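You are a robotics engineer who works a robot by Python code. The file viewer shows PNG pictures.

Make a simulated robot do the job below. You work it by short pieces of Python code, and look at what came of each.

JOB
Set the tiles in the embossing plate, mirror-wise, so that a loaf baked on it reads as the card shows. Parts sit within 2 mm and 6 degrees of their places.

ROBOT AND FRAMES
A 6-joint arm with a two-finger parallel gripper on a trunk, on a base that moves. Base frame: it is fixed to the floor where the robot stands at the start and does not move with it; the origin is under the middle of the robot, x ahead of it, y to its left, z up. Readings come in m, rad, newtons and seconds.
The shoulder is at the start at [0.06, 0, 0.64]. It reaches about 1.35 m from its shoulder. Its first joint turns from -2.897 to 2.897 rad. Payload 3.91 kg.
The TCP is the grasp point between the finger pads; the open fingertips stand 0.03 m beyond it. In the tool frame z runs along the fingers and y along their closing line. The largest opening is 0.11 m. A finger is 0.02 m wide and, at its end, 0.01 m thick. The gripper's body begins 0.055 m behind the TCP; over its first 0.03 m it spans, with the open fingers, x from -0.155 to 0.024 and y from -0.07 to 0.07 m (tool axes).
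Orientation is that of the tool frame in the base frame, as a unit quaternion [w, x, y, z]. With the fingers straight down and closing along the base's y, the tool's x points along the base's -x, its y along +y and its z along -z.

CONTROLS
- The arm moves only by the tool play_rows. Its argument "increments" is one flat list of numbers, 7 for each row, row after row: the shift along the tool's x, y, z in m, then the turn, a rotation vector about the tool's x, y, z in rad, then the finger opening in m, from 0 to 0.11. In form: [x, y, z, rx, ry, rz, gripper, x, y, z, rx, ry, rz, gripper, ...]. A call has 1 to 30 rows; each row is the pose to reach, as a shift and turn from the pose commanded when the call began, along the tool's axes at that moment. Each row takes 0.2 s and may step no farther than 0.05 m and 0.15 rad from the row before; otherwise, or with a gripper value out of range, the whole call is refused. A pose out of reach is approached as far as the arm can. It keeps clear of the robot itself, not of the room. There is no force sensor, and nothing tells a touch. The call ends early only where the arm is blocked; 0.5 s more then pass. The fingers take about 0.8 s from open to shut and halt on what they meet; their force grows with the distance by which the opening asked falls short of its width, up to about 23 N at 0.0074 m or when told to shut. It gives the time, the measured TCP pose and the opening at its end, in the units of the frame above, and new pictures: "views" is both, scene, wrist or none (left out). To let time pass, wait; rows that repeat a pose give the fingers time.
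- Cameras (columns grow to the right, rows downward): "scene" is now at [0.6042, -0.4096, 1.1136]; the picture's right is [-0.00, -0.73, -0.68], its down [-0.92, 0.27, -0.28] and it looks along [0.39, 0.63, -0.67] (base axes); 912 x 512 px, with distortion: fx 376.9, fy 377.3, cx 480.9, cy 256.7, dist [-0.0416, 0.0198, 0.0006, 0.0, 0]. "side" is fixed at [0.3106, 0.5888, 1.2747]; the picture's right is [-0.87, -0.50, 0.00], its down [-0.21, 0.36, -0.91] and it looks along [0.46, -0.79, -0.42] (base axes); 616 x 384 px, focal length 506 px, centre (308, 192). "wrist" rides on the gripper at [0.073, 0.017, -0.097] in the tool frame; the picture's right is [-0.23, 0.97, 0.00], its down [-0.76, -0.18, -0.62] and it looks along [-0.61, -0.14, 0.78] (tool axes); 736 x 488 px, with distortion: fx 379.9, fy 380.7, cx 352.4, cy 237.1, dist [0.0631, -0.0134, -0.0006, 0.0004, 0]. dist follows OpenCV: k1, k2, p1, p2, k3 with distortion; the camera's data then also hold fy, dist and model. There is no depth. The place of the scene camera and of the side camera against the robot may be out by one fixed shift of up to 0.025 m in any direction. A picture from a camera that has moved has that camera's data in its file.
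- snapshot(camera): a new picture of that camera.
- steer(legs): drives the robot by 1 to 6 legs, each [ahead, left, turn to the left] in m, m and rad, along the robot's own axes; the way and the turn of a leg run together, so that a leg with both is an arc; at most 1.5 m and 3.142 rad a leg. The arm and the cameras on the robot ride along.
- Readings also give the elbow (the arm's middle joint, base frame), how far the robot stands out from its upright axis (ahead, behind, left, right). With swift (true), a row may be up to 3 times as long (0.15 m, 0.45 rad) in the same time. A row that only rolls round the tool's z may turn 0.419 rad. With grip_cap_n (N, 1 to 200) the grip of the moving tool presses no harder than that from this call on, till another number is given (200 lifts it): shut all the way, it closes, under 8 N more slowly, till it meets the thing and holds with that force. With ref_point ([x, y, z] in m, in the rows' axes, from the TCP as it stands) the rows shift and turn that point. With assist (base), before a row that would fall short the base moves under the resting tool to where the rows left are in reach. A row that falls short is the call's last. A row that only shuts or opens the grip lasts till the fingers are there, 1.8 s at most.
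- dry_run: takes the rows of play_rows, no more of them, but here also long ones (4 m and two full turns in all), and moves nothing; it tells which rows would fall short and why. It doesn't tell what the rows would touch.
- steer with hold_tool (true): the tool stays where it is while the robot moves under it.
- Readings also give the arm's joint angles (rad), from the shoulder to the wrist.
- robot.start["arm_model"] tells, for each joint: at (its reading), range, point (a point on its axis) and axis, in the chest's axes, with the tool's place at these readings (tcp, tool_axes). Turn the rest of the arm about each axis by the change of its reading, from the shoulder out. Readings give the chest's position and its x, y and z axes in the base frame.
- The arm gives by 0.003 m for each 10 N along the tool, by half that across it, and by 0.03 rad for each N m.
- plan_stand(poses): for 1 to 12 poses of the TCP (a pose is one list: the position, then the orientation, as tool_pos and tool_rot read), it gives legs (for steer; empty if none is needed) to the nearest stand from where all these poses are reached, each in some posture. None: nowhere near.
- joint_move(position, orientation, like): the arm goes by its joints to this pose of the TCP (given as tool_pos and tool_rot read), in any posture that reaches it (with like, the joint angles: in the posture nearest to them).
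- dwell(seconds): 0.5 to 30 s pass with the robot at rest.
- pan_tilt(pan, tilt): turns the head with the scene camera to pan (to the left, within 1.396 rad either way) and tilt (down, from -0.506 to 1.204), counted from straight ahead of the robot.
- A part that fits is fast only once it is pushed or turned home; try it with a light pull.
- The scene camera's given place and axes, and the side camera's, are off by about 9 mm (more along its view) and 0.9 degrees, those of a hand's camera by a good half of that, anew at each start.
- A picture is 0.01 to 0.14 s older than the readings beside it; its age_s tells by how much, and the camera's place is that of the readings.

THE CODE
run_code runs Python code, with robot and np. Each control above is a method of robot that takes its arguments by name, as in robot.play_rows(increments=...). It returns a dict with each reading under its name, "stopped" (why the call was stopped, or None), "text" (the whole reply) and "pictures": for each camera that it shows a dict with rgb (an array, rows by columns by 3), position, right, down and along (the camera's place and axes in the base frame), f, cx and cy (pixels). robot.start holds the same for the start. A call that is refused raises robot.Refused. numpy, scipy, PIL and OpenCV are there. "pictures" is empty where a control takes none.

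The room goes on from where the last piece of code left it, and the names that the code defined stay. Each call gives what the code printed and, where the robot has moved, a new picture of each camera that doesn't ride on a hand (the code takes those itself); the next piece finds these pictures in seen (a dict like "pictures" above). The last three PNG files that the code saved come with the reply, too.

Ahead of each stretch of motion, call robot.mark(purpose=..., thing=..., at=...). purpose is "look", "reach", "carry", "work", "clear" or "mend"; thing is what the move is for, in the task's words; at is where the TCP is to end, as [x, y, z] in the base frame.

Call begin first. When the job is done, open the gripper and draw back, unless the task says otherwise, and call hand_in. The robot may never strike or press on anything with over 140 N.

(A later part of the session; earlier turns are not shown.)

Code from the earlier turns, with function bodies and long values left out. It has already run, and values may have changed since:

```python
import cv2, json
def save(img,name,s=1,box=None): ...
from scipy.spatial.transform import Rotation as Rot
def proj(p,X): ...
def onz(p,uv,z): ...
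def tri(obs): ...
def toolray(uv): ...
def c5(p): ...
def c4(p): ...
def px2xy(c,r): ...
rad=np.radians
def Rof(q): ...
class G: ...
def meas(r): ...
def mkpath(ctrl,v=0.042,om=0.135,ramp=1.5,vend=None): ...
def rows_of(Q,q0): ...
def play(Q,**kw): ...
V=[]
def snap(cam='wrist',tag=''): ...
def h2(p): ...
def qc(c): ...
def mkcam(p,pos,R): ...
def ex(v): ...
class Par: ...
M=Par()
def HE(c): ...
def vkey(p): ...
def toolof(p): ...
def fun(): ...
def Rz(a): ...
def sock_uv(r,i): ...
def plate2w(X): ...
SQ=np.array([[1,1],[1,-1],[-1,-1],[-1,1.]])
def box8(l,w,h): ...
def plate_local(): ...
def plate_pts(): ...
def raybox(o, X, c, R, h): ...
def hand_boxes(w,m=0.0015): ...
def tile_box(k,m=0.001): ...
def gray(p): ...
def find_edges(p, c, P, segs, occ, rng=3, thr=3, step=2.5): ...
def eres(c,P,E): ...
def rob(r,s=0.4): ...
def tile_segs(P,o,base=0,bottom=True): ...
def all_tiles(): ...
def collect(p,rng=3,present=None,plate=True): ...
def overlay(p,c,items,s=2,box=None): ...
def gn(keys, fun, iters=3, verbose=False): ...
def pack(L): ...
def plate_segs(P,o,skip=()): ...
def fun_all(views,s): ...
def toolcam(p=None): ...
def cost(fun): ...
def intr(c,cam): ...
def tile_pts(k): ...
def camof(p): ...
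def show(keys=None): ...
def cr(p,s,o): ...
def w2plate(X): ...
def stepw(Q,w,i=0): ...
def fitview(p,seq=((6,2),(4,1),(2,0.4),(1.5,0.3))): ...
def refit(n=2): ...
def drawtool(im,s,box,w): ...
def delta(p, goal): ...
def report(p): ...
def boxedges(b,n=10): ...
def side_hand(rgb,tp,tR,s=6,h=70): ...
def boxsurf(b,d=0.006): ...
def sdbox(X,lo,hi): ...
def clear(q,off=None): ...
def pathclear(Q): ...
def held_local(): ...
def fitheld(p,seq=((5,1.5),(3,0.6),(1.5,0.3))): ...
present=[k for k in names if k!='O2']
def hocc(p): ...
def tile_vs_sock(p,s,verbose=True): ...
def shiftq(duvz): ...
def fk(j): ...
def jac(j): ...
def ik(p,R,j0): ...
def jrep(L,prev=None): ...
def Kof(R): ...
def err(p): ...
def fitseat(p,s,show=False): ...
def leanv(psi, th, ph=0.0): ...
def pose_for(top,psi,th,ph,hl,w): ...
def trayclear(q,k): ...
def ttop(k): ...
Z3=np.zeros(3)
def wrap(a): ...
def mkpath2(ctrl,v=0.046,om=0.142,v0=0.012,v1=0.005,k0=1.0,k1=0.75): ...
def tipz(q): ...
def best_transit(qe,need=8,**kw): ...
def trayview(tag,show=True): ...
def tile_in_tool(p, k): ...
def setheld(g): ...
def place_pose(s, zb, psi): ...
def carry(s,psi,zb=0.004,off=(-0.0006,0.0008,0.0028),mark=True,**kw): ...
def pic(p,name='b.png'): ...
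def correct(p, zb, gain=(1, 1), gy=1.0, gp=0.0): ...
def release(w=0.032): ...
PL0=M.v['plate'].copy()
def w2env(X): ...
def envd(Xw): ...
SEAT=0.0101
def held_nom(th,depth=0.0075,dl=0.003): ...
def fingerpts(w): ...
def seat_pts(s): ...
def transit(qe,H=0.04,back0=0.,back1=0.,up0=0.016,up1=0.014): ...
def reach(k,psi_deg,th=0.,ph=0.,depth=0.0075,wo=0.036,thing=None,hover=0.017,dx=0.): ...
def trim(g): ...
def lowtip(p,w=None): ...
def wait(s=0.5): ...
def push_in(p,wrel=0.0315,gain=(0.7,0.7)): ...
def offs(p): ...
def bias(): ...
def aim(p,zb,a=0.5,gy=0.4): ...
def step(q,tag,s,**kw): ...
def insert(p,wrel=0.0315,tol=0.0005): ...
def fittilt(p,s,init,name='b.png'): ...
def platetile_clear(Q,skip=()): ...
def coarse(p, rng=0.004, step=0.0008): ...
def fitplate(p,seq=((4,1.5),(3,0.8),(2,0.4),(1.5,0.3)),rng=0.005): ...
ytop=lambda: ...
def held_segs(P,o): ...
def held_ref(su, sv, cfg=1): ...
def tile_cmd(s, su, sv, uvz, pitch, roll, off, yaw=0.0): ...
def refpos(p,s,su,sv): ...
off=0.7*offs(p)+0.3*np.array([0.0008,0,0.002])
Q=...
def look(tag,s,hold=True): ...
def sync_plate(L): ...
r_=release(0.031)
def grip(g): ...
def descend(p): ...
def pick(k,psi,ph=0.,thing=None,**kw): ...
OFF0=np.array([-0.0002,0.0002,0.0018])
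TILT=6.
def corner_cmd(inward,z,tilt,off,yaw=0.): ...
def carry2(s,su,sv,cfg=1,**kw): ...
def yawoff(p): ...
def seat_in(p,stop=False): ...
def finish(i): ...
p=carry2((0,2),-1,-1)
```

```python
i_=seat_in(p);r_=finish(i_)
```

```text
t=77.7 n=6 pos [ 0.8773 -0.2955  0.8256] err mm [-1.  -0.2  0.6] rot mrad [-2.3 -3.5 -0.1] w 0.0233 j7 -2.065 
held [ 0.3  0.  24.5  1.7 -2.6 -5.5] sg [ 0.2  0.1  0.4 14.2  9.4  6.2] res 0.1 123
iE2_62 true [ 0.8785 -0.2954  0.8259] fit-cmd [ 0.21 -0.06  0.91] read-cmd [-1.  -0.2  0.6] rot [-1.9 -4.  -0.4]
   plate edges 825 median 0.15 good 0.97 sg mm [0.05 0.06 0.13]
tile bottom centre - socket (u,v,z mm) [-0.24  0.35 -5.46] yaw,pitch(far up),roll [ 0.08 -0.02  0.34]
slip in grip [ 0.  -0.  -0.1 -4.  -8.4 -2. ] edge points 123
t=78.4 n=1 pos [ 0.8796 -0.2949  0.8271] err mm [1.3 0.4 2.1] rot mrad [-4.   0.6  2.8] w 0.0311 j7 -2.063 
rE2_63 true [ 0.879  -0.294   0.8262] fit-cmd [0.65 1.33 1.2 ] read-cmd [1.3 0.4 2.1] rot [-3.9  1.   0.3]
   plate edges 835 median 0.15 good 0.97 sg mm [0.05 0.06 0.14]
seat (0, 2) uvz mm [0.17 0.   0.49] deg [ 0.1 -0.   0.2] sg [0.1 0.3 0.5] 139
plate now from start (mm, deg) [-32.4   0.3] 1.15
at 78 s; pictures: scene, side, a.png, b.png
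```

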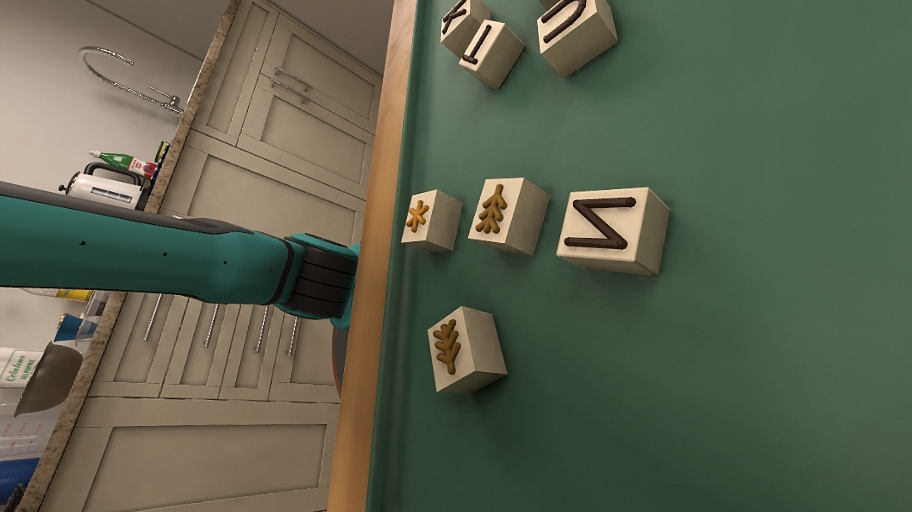

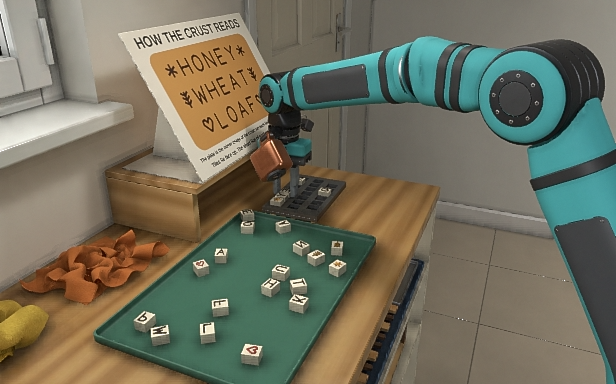

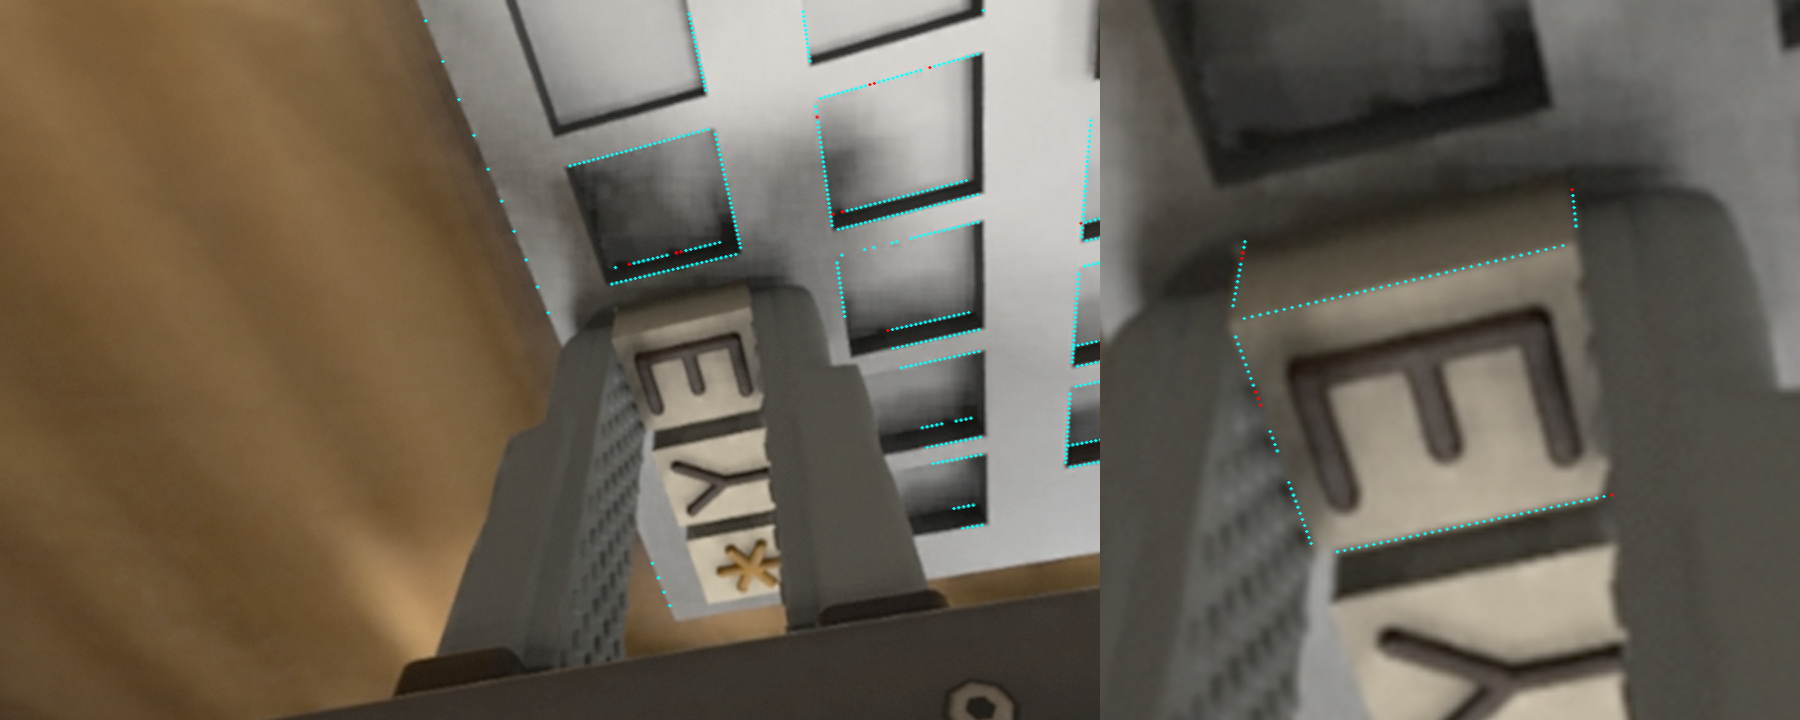

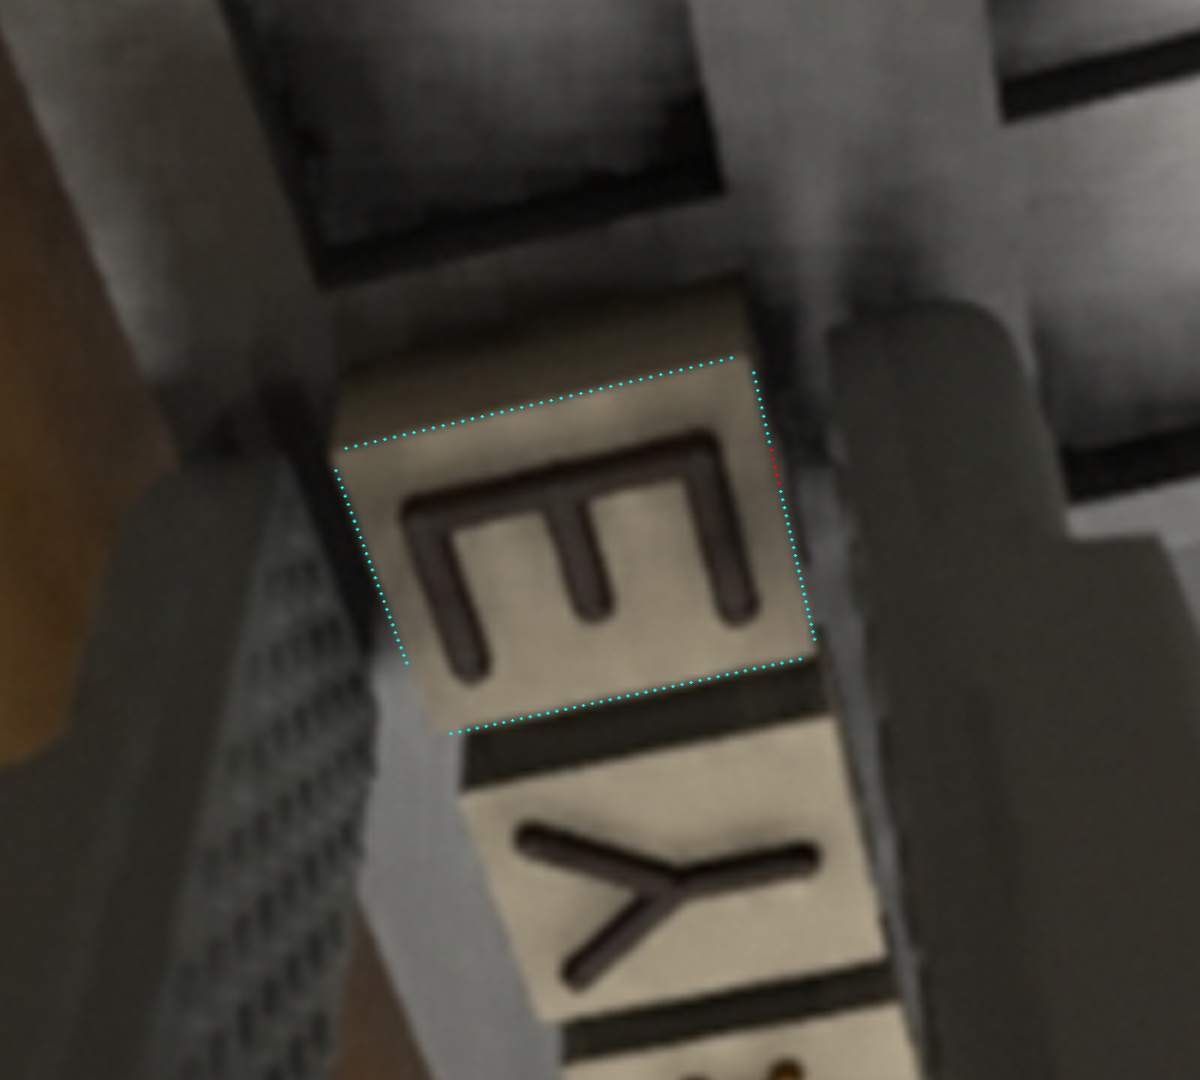

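```python
def do(k,psi,s,su,sv,thing,cfg=1,**kw):
    pick(k,psi,thing=thing,**kw);p=carry2(s,su,sv,cfg);G.p=p
    lc=refpos(p,s,su,sv);assert abs(lc[0]-su*11.05)<2.5 and abs(lc[1]-sv*9.05)<2.5 and lc[2]>0.3
    i=seat_in(p);return finish(i)
r_=do('N',76,(0,3),-1,1,'tile N')
```

```text
transit rows 9 clear mid (30.7, 'body') all (7.8, 'body') back (0, 0)
t=80.6 n=9 pos [ 0.7275 -0.1111  0.8417] err mm [-0.7  2.7  2.8] rot mrad [-2.5  3.1 -1.5] w 0.0363 j7 -1.496 
hN_64 true [ 0.7287 -0.1114  0.8413] fit-cmd [0.47 2.39 2.46] read-cmd [-0.7  2.7  2.8] rot [ 0.6  2.9 -0.6]
N moved vs map mm/deg [-0.  -0.  -0.1] top in tool [ 1.24  1.1  41.96] n 182 res 0.22
finger room (5.1, 'wh1') shelf (129.1, 'body')
t=81.5 n=3 pos [ 0.7266 -0.1142  0.8257] err mm [-0.1  0.5  3.4] rot mrad [0.3 2.8 0.8] w 0.0363 j7 -1.501 
gN_65 true [ 0.727  -0.1145  0.8241] fit-cmd [0.27 0.22 1.79] read-cmd [-0.1  0.5  3.4] rot [-0.   3.1  2. ]
N moved vs map mm/deg [ 0.  -0.1 -0.2] top in tool [-2.14  0.17 24.72] n 185 res 0.34
want [ 0.  0. 25.]
held prior [-2.1  0.  24.7  3.  -0.7  0. ]
t=82.2 n=1 pos [ 0.7264 -0.1145  0.8259] err mm [-0.3  0.2  3.6] rot mrad [1.9 4.  0.8] w 0.0233 j7 -1.503 
held [ -2.5  -0.1  24.8   8.7 -21.9  -4.3] sg [ 0.1  0.1  0.1 12.8  5.4  7.3] res 0.3 172
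transit rows 10 clear mid (34.5, 'body') all (16.3, 'body') back (0, 0)
fingers to set tiles 7.6
t=84.6 n=10 pos [ 0.8804 -0.3185  0.8381] err mm [1.8 1.6 2.2] rot mrad [-0.1  0.8 -0.5] w 0.0233 j7 -2.047 
held [ -2.3   0.1  24.7   9.  -13.2  -4.1] sg [0.1 0.1 0.1 9.3 7.3 5.8] res 0.32 156
pN_67 true [ 0.8796 -0.3187  0.838 ] fit-cmd [0.99 1.41 2.11] read-cmd [1.8 1.6 2.2] rot [ 1.2  1.5 -0.5]
   plate edges 723 median 0.15 good 0.95 sg mm [0.1  0.08 0.12]
tile bottom centre - socket (u,v,z mm) [1.93 0.08 6.49] yaw,pitch(far up),roll [ 0.27  5.94 -6.41]
low corner [-9.85  9.87  3.3 ]
t=86.2 n=6 pos [ 0.8814 -0.3217  0.8288] err mm [-0.4  2.1  3.8] rot mrad [2.4 0.6 1.4] w 0.0233 j7 -2.084 
held [ -2.4   0.1  24.8  10.7 -49.2  -3.8] sg [ 0.3  0.1  0.4 15.  10.9  6.8] res 0.17 113
iN_68 true [ 0.8826 -0.3232  0.8279] fit-cmd [0.79 0.63 2.86] read-cmd [-0.4  2.1  3.8] rot [ 2.3 -1.6 -2.6]
   plate edges 776 median 0.14 good 0.97 sg mm [0.06 0.06 0.13]
tile bottom centre - socket (u,v,z mm) [ 0.06  0.47 -3.84] yaw,pitch(far up),roll [-0.16  0.21  2.18]
slip in grip [ -0.    0.    0.    1.7 -36.1   0.3] edge points 113
t=86.7 n=1 pos [ 0.8809 -0.3219  0.8293] err mm [-0.9  1.9  4.3] rot mrad [ 2.4  0.6 -1.4] w 0.0314 j7 -2.084 
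rN_69 true [ 0.8822 -0.3234  0.8285] fit-cmd [0.37 0.42 3.47] read-cmd [-0.9  1.9  4.3] rot [ 2.6 -0.4 -3.3]
   plate edges 711 median 0.16 good 0.96 sg mm [0.06 0.07 0.14]
seat (0, 3) uvz mm [ 0.15  0.92 -2.45] deg [5. 4. 2.] sg [0.1 0.6 1. ] 147
plate now from start (mm, deg) [-33.4   0.8] 1.32
Traceback (most recent call last):
  File "code62", line 6, in <module>
    r_=do('N',76,(0,3),-1,1,'tile N')
  File "code62", line 5, in do
    i=seat_in(p);return finish(i)
                        ~~~~~~^^^
  File "code60", line 48, in finish
    assert s is not None and np.all(abs(s[:2])<0.0009) and abs(s[2])<0.0014 and np.all(abs(np.degrees(s[3:]))<2.5),'seat'
           ^^^^^^^^^^^^^^^^^^^^^^^^^^^^^^^^^^^^^^^^^^^^^^^^^^^^^^^^^^^^^^^^^^^^^^^^^^^^^^^^^^^^^^^^^^^^^^^^^^^^^^^
AssertionError: seat
at 87 s; pictures: scene, side, c.png, a.png, b.png
```

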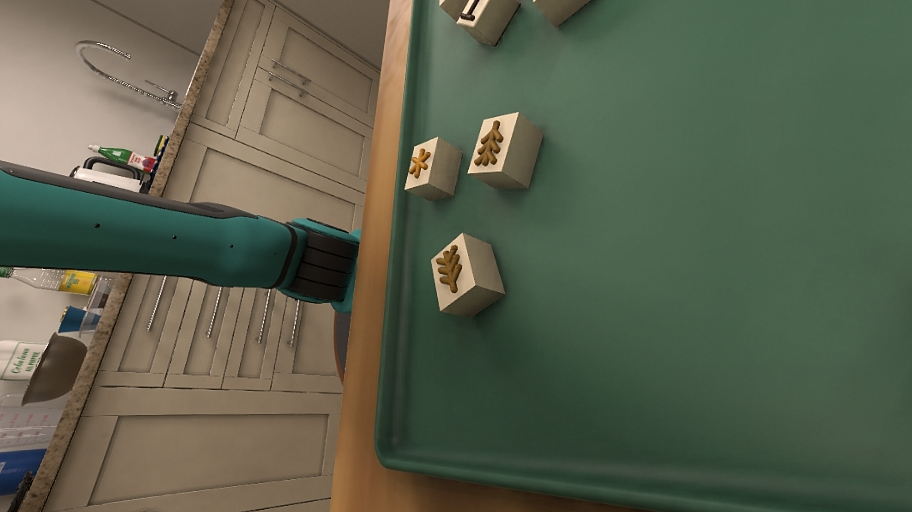

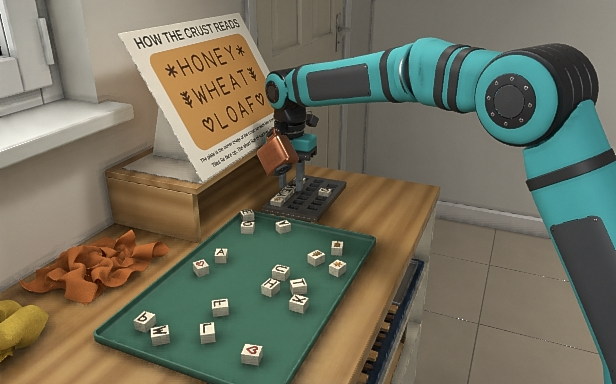

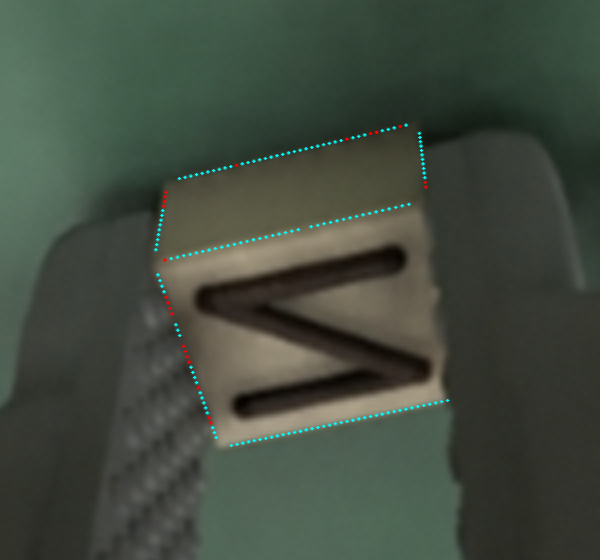

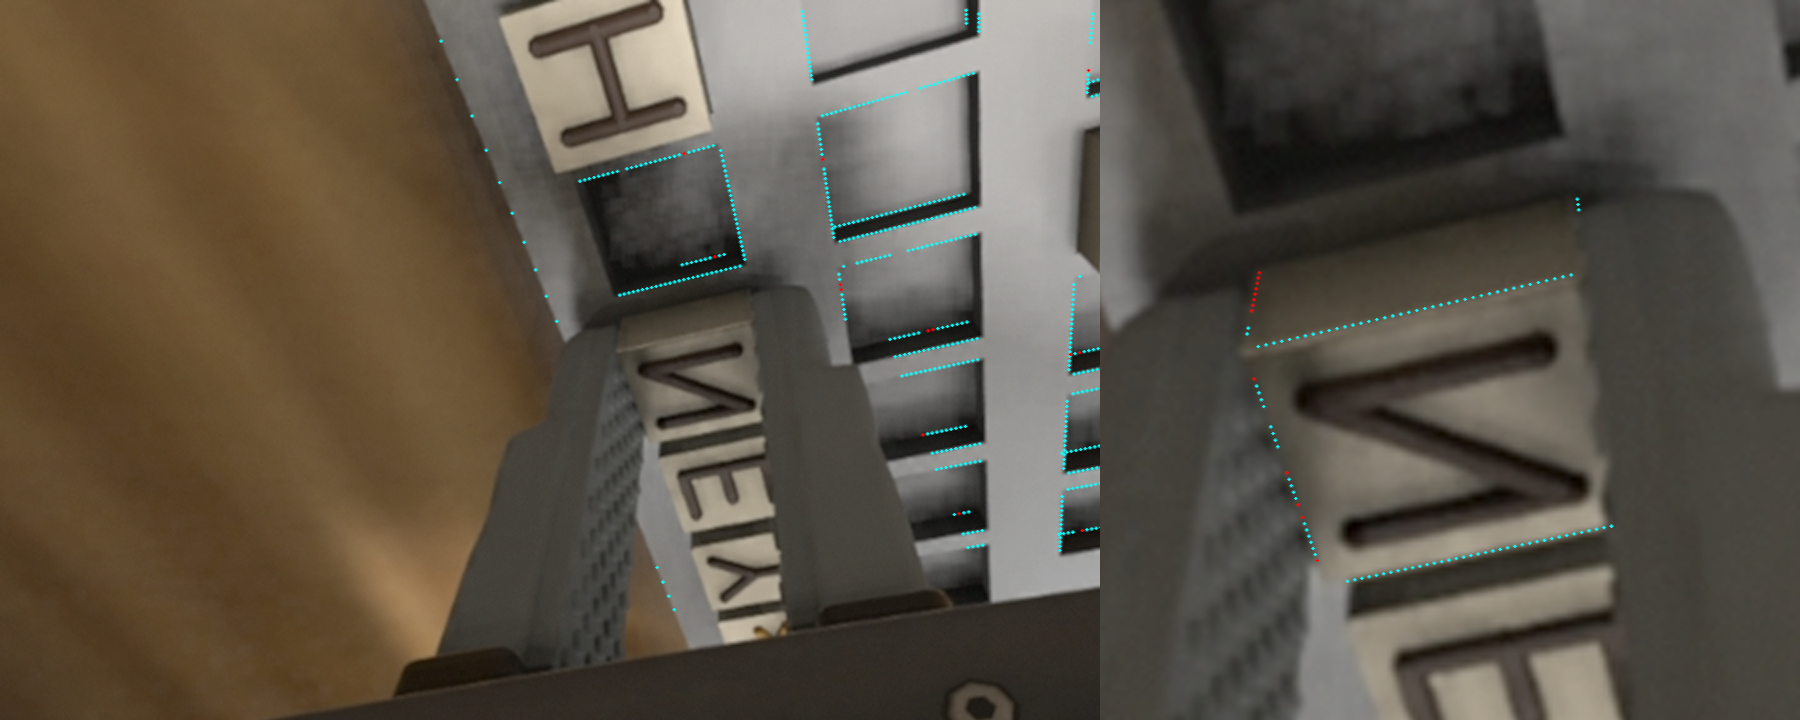

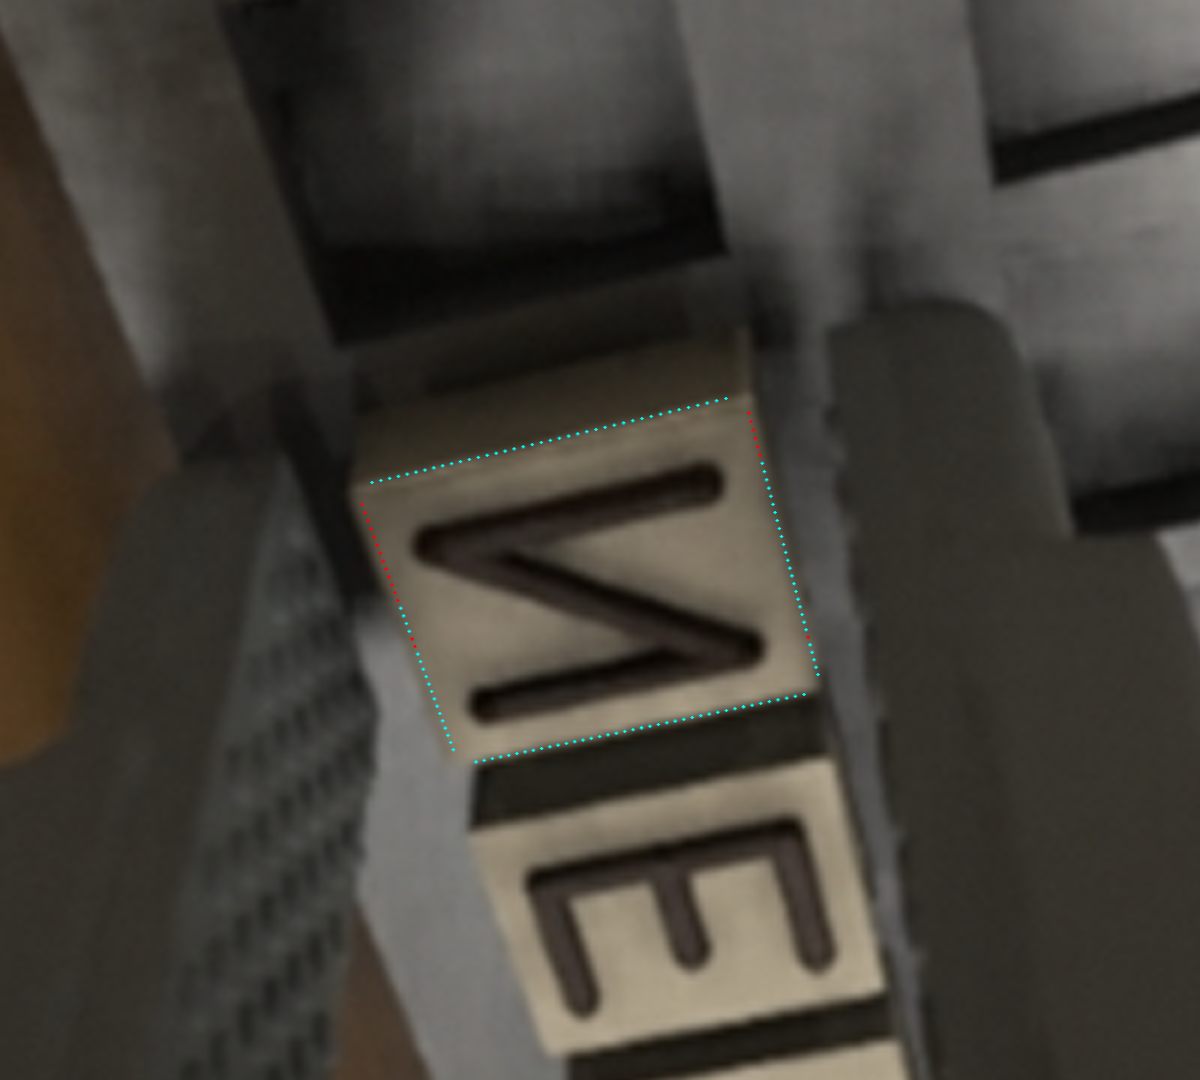

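```python
def plate_ortho(p,u0,u1,v0,v1,res=0.0001,z=SEAT,draw=True):
    c=camof(p);U,Vv=np.meshgrid(np.arange(u1,u0,-res),np.arange(v1,v0,-res),indexing='ij')
    uv=proj(c,plate2w(np.c_[U.ravel(),Vv.ravel(),np.full(U.size,z)])).astype(np.float32)
    im=cv2.remap(p['rgb'],uv[:,0].reshape(U.shape),uv[:,1].reshape(U.shape),cv2.INTER_CUBIC);im=(255*(im/255.)**0.7).astype(np.uint8)
    if draw:
        for s in G.placed:
            for a,b in SQ:
                x=sock_uv(*s)[:2]+[a*0.012,b*0.010];cv2.drawMarker(im,(int(round((v1-x[1])/res)),int(round((u1-x[0])/res))),(255,0,0),cv2.MARKER_CROSS,14,1)
    return im
sv_=M.v['plate'].copy();r_=V[-1];fitview(r_,((3,1),(2,0.4),(1.5,0.3)))
save(plate_ortho(r_,0.02,0.06,-0.07,0.07),'a.png')
```

```text
at 87 s; pictures: a.png
```

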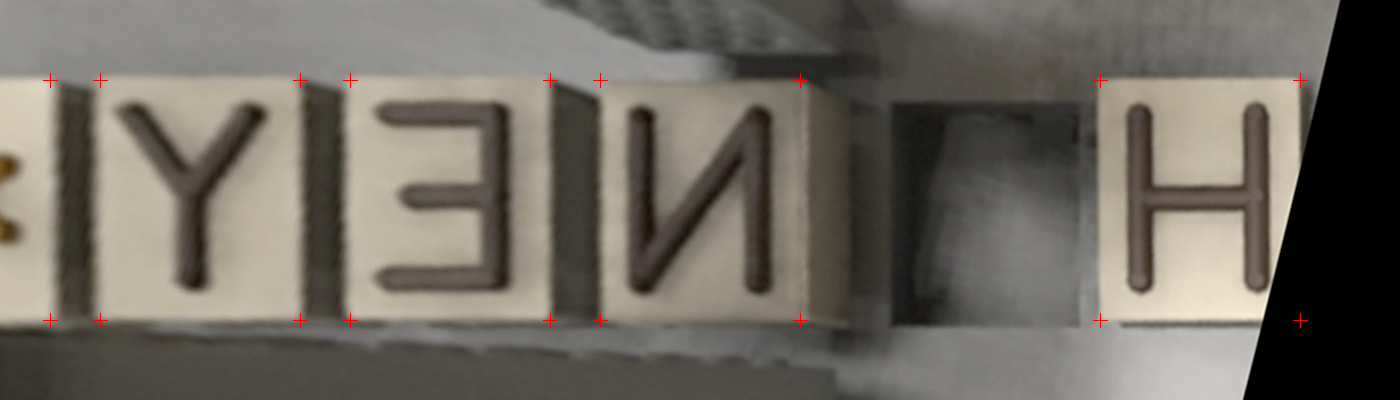

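```python
def reach(k,psi_deg,th=0.,ph=0.,depth=0.0075,wo=0.036,thing=None,hover=0.017,dx=0.,dy=0.):
    al=M.v['t'+k][2]+np.pi/2;psi=al+np.pi*np.round((rad(psi_deg)-al)/np.pi)
    hl=held_nom(th,depth,0.003);hl[0]+=dx;hl[1]+=dy;G.job=dict(k=k,psi=psi,th=th,ph=ph,hl=hl,wo=wo,thing=thing)
    qg=pose_for(ttop(k),psi,th,ph,hl,wo);qe=qg.copy();qe[2]+=hover;G.off=np.array([-0.0003,0.0003,0.002]);qe[:3]-=G.off
    assert clear(qg,Z3)[0]>3 and trayclear(qg,k)[0]>1.5,(clear(qg,Z3),trayclear(qg,k))
    Q=best_transit(qe,need=12);Q=stepw(Q,wo,3)
    assert pathclear(Q)[0]>2.5
    robot.mark(purpose='reach',thing=thing,at=[float(a) for a in qg[:3]])
    play(Q);return trayview('h'+k)
r_=do('O1',116,(0,4),-1,-1,'tile O',dy=-0.007,wo=0.047)
```

```text
transit rows 8 clear mid (16.6, 'body') all (5.0, 'body') back (0, 0)
t=89.3 n=8 pos [ 0.8541 -0.1279  0.8408] err mm [-0.7  0.3  1.4] rot mrad [-4.5  0.4  5.6] w 0.0473 j7 -2.189 
hO1_70 true [ 0.855  -0.1291  0.8406] fit-cmd [ 0.25 -0.91  1.25] read-cmd [-0.7  0.3  1.4] rot [-6.   0.8  2.9]
O1 moved vs map mm/deg [-0. -0.  0.] top in tool [-1.53 -7.15 41.22] n 176 res 0.07
finger room (14.7, 'A1') shelf (5.1, 'body')
t=90.3 n=3 pos [ 0.8539 -0.1257  0.825 ] err mm [-0.3  1.3  2.3] rot mrad [-4.5  0.4  5.2] w 0.0473 j7 -2.185 
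gO1_71 true [ 0.8549 -0.1271  0.8249] fit-cmd [ 0.73 -0.08  2.22] read-cmd [-0.3  1.3  2.3] rot [-5.7  1.   2.6]
O1 moved vs map mm/deg [-0.  0.  0.] top in tool [ 0.42 -6.3  25.5 ] n 185 res 0.06
want [ 0. -7. 25.]
held prior [ 0.4  0.  25.5  3.4 -4.6  0. ]
t=91.2 n=1 pos [ 0.8539 -0.1254  0.8254] err mm [-0.3  1.6  2.7] rot mrad [-3.4  2.1  5.2] w 0.0233 j7 -2.185 
held [ 1.3 -0.1 25.6  5.2 -7.8  0.1] sg [ 0.1  0.1  0.1 11.7  4.7  6.3] res 0.14 172
transit rows 9 clear mid (16.4, 'body') all (5.4, 'body') back (0, 0)
fingers to set tiles 5.4
t=93.5 n=9 pos [ 0.8817 -0.3479  0.8378] err mm [-0.1  0.   1.2] rot mrad [0.3 1.2 2.2] w 0.0231 j7 -2.192 
held [ 1.3 -0.  25.5  3.5 -8.1  4.2] sg [0.1 0.1 0.1 9.3 5.4 5.8] res 0.17 127
pO1_73 true [ 0.8813 -0.3491  0.838 ] fit-cmd [-0.53 -1.15  1.46] read-cmd [-0.1  0.   1.2] rot [0.2 3.1 1.3]
   plate edges 862 median 0.13 good 0.95 sg mm [0.08 0.06 0.1 ]
tile bottom centre - socket (u,v,z mm) [ 0.01 -0.53  5.82] yaw,pitch(far up),roll [-0.47  5.69  6.07]
low corner [-11.82 -10.29   2.74]
t=95.1 n=6 pos [ 0.8852 -0.3436  0.8272] err mm [ 0.2 -0.8  1.2] rot mrad [-1.7  1.2 -3.3] w 0.0231 j7 -2.115 
held [ 1.3 -0.  25.5  6.2 -8.7 -1.2] sg [ 0.2  0.1  0.4 14.   9.4  6. ] res 0.09 129
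iO1_74 true [ 0.8846 -0.3434  0.8283] fit-cmd [-0.33 -0.6   2.27] read-cmd [ 0.2 -0.8  1.2] rot [-0.7 -0.4 -1.6]
   plate edges 755 median 0.15 good 0.97 sg mm [0.07 0.07 0.13]
tile bottom centre - socket (u,v,z mm) [ 0.09  0.18 -4.17] yaw,pitch(far up),roll [ 0.18  0.17 -0.01]
slip in grip [ 0.   0.   0.   2.7 -0.6 -5.3] edge points 129
t=95.6 n=1 pos [ 0.8858 -0.3431  0.8274] err mm [ 0.8 -0.3  1.4] rot mrad [ 1.2  1.5 -3.3] w 0.031 j7 -2.115 
rO1_75 true [ 0.8853 -0.3432  0.8277] fit-cmd [ 0.32 -0.42  1.65] read-cmd [ 0.8 -0.3  1.4] rot [ 1.2  1.  -1.4]
   plate edges 755 median 0.15 good 0.96 sg mm [0.06 0.07 0.14]
seat (0, 4) uvz mm [-0.07  0.14  0.2 ] deg [ 0.6 -0.1  0.2] sg [0.1 0.3 0.6] 129
plate now from start (mm, deg) [-33.1   1.2] 1.22
at 96 s; pictures: scene, side, c.png, a.png, b.png
```

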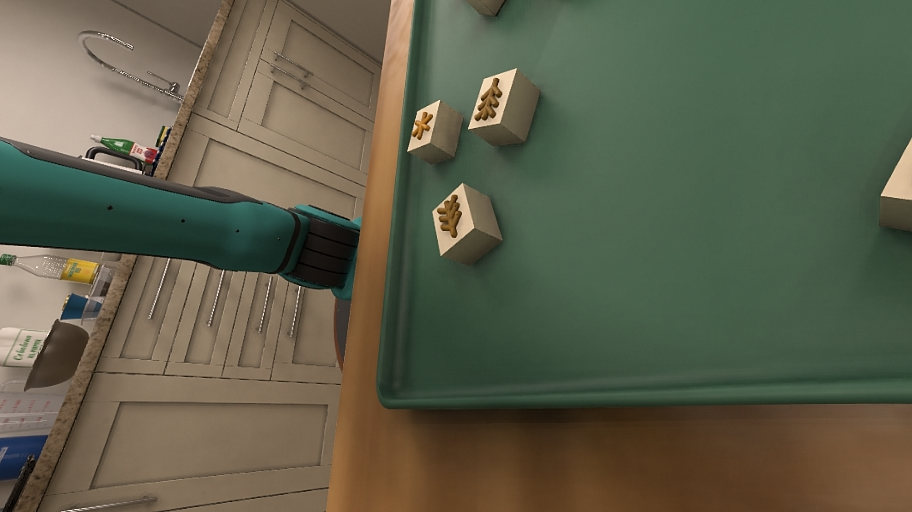

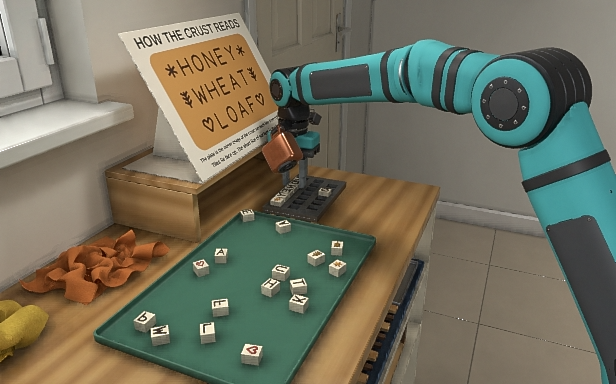

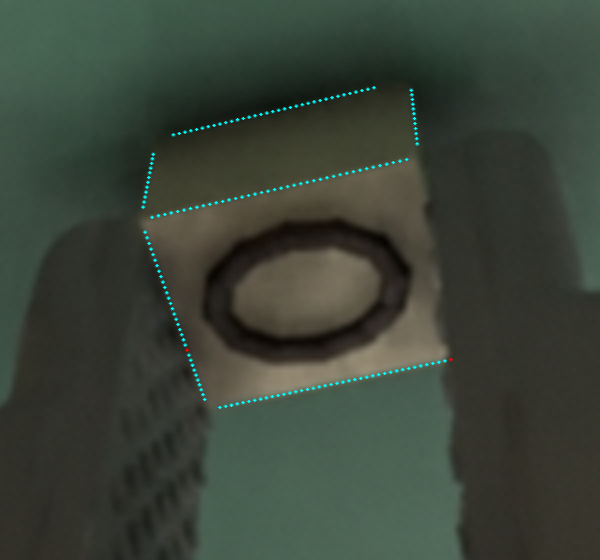

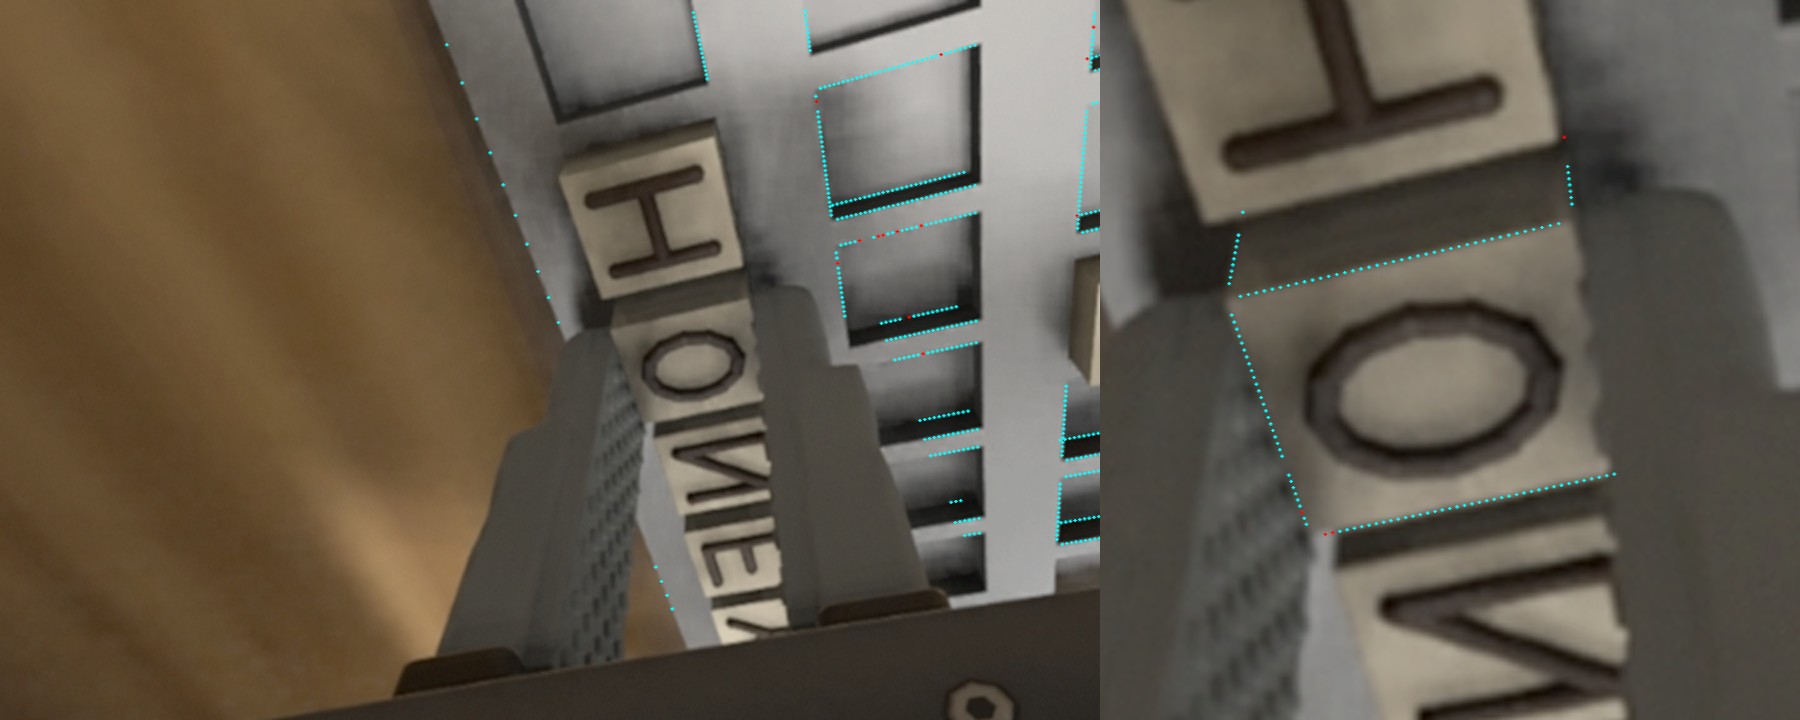

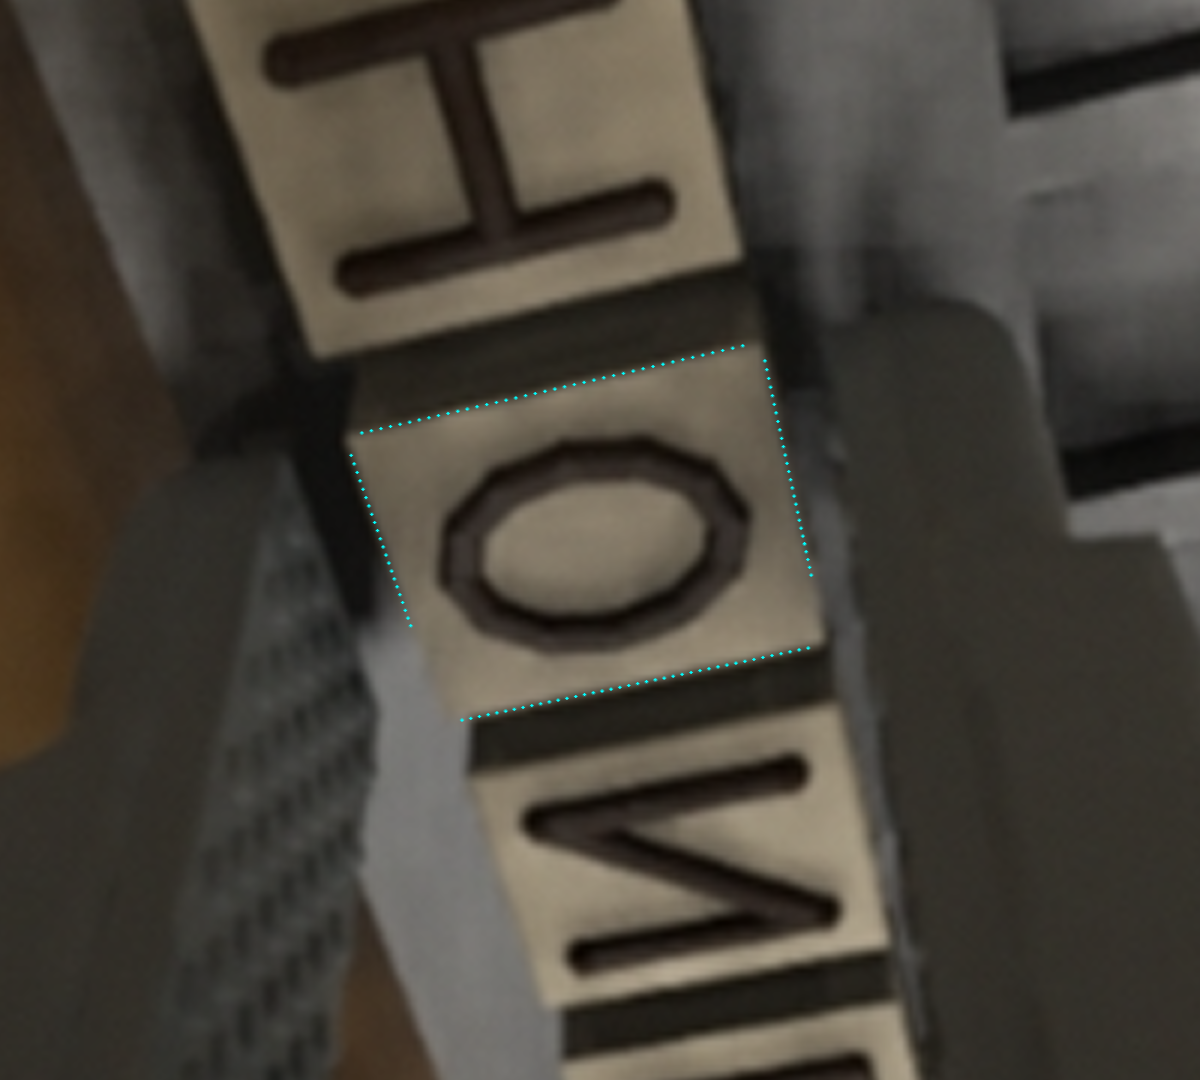

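```python
r_=do('st1',-8,(0,6),-1,-1,'star tile')
```

```text
transit rows 17 clear mid (24.5, 'body') all (6.9, 'body') back (0, 0)
t=99.6 n=17 pos [ 0.6389 -0.0877  0.8433] err mm [1.1 0.1 3.9] rot mrad [ 2.1  1.9 -3.2] w 0.0362 j7 -0.009 
hst1_76 true [ 0.6384 -0.0872  0.8429] fit-cmd [0.6  0.62 3.56] read-cmd [1.1 0.1 3.9] rot [ 1.3  0.4 -3.5]
st1 moved vs map mm/deg [ 0.   0.1 -0. ] top in tool [ 0.83 -0.39 43.56] n 181 res 0.15
finger room (23.7, 'wh2') shelf (108.4, 'scam')
t=100.5 n=3 pos [ 0.6374 -0.0868  0.8259] err mm [0.5 1.2 3.9] rot mrad [ 2.1  1.9 -2.4] w 0.0362 j7 -0.007 
gst1_77 true [ 0.6376 -0.0864  0.8264] fit-cmd [0.68 1.62 4.41] read-cmd [0.5 1.2 3.9] rot [ 1.6  0.2 -2.3]
st1 moved vs map mm/deg [0.  0.1 0. ] top in tool [-0.09 -1.06 27.01] n 165 res 0.14
want [ 0.  0. 25.]
t=101.0 n=1 pos [ 0.6384 -0.0874  0.8223] err mm [1.5 0.6 2.3] rot mrad [ 2.1  1.9 -2.4] w 0.0362 j7 -0.009 
gst1_78 true [ 0.6384 -0.0867  0.8231] fit-cmd [1.46 1.32 3.13] read-cmd [1.5 0.6 2.3] rot [ 2.3  0.7 -2.2]
st1 moved vs map mm/deg [0.  0.1 0.1] top in tool [ 0.71 -0.88 23.72] n 167 res 0.17
held prior [ 0.7  0.  23.7  2.2 -1.   0. ]
t=101.7 n=1 pos [ 0.6381 -0.0876  0.8223] err mm [1.2 0.4 2.3] rot mrad [ 2.3  3.8 -2.4] w 0.0233 j7 -0.009 
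held [ 0.5  0.1 23.7  9.3  3.4 -0. ] sg [ 0.1  0.1  0.1 12.4  5.   6.8] res 0.13 163
transit rows 17 clear mid (34.2, 'body') all (14.2, 'body') back (0, 0)
fingers to set tiles 4.8
t=105.7 n=17 pos [ 0.8913 -0.3959  0.837 ] err mm [1.2 1.9 2.4] rot mrad [ 1.5 -3.3 -4. ] w 0.0233 j7 -2.229 
held [ 0.5  0.1 23.7  9.6  2.7 -0.4] sg [0.1 0.1 0.1 9.2 4.8 5.4] res 0.16 148
pst1_80 true [ 0.8906 -0.3961  0.8371] fit-cmd [0.47 1.7  2.53] read-cmd [1.2 1.9 2.4] rot [ 1.3 -0.9 -3.3]
   plate edges 554 median 0.12 good 0.95 sg mm [0.12 0.09 0.15]
tile bottom centre - socket (u,v,z mm) [1.67 2.25 6.86] yaw,pitch(far up),roll [-0.49  6.07  6.09]
low corner [-10.14  -7.51   3.69]
t=107.3 n=6 pos [ 0.8921 -0.3953  0.8251] err mm [-0.3  0.   1.3] rot mrad [-1.9 -1.4 -4.9] w 0.0233 j7 -2.161 
held [ 0.5  0.1 23.6  3.3 -3.9 -2.4] sg [ 0.2  0.1  0.4 14.7  9.6  6.3] res 0.12 125
ist1_81 true [ 0.8924 -0.394   0.825 ] fit-cmd [0.01 1.36 1.21] read-cmd [-0.3  0.   1.3] rot [ 0.6 -0.9 -2.9]
   plate edges 450 median 0.1 good 0.97 sg mm [0.1 0.1 0.2]
tile bottom centre - socket (u,v,z mm) [-0.36 -0.05 -5.54] yaw,pitch(far up),roll [ 0.04 -0.31  0.4 ]
slip in grip [ 0.  -0.1 -0.1 -6.3 -6.6 -2. ] edge points 125
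t=108.1 n=1 pos [ 0.8921 -0.3941  0.8248] err mm [-0.3  1.2  1. ] rot mrad [ 0.9 -1.2 -4.9] w 0.0315 j7 -2.162 
rst1_82 true [ 0.8924 -0.3933  0.8247] fit-cmd [-0.07  2.01  0.93] read-cmd [-0.3  1.2  1. ] rot [ 1.9 -0.2 -2.4]
   plate edges 389 median 0.1 good 0.97 sg mm [0.13 0.1  0.21]
seat (0, 6) uvz mm [-0.03 -0.12  0.58] deg [-0.   0.3  0.1] sg [0.1 0.3 0.5] 147
plate now from start (mm, deg) [-33.3   0.1] 1.09
at 108 s; pictures: scene, side, c.png, a.png, b.png
```

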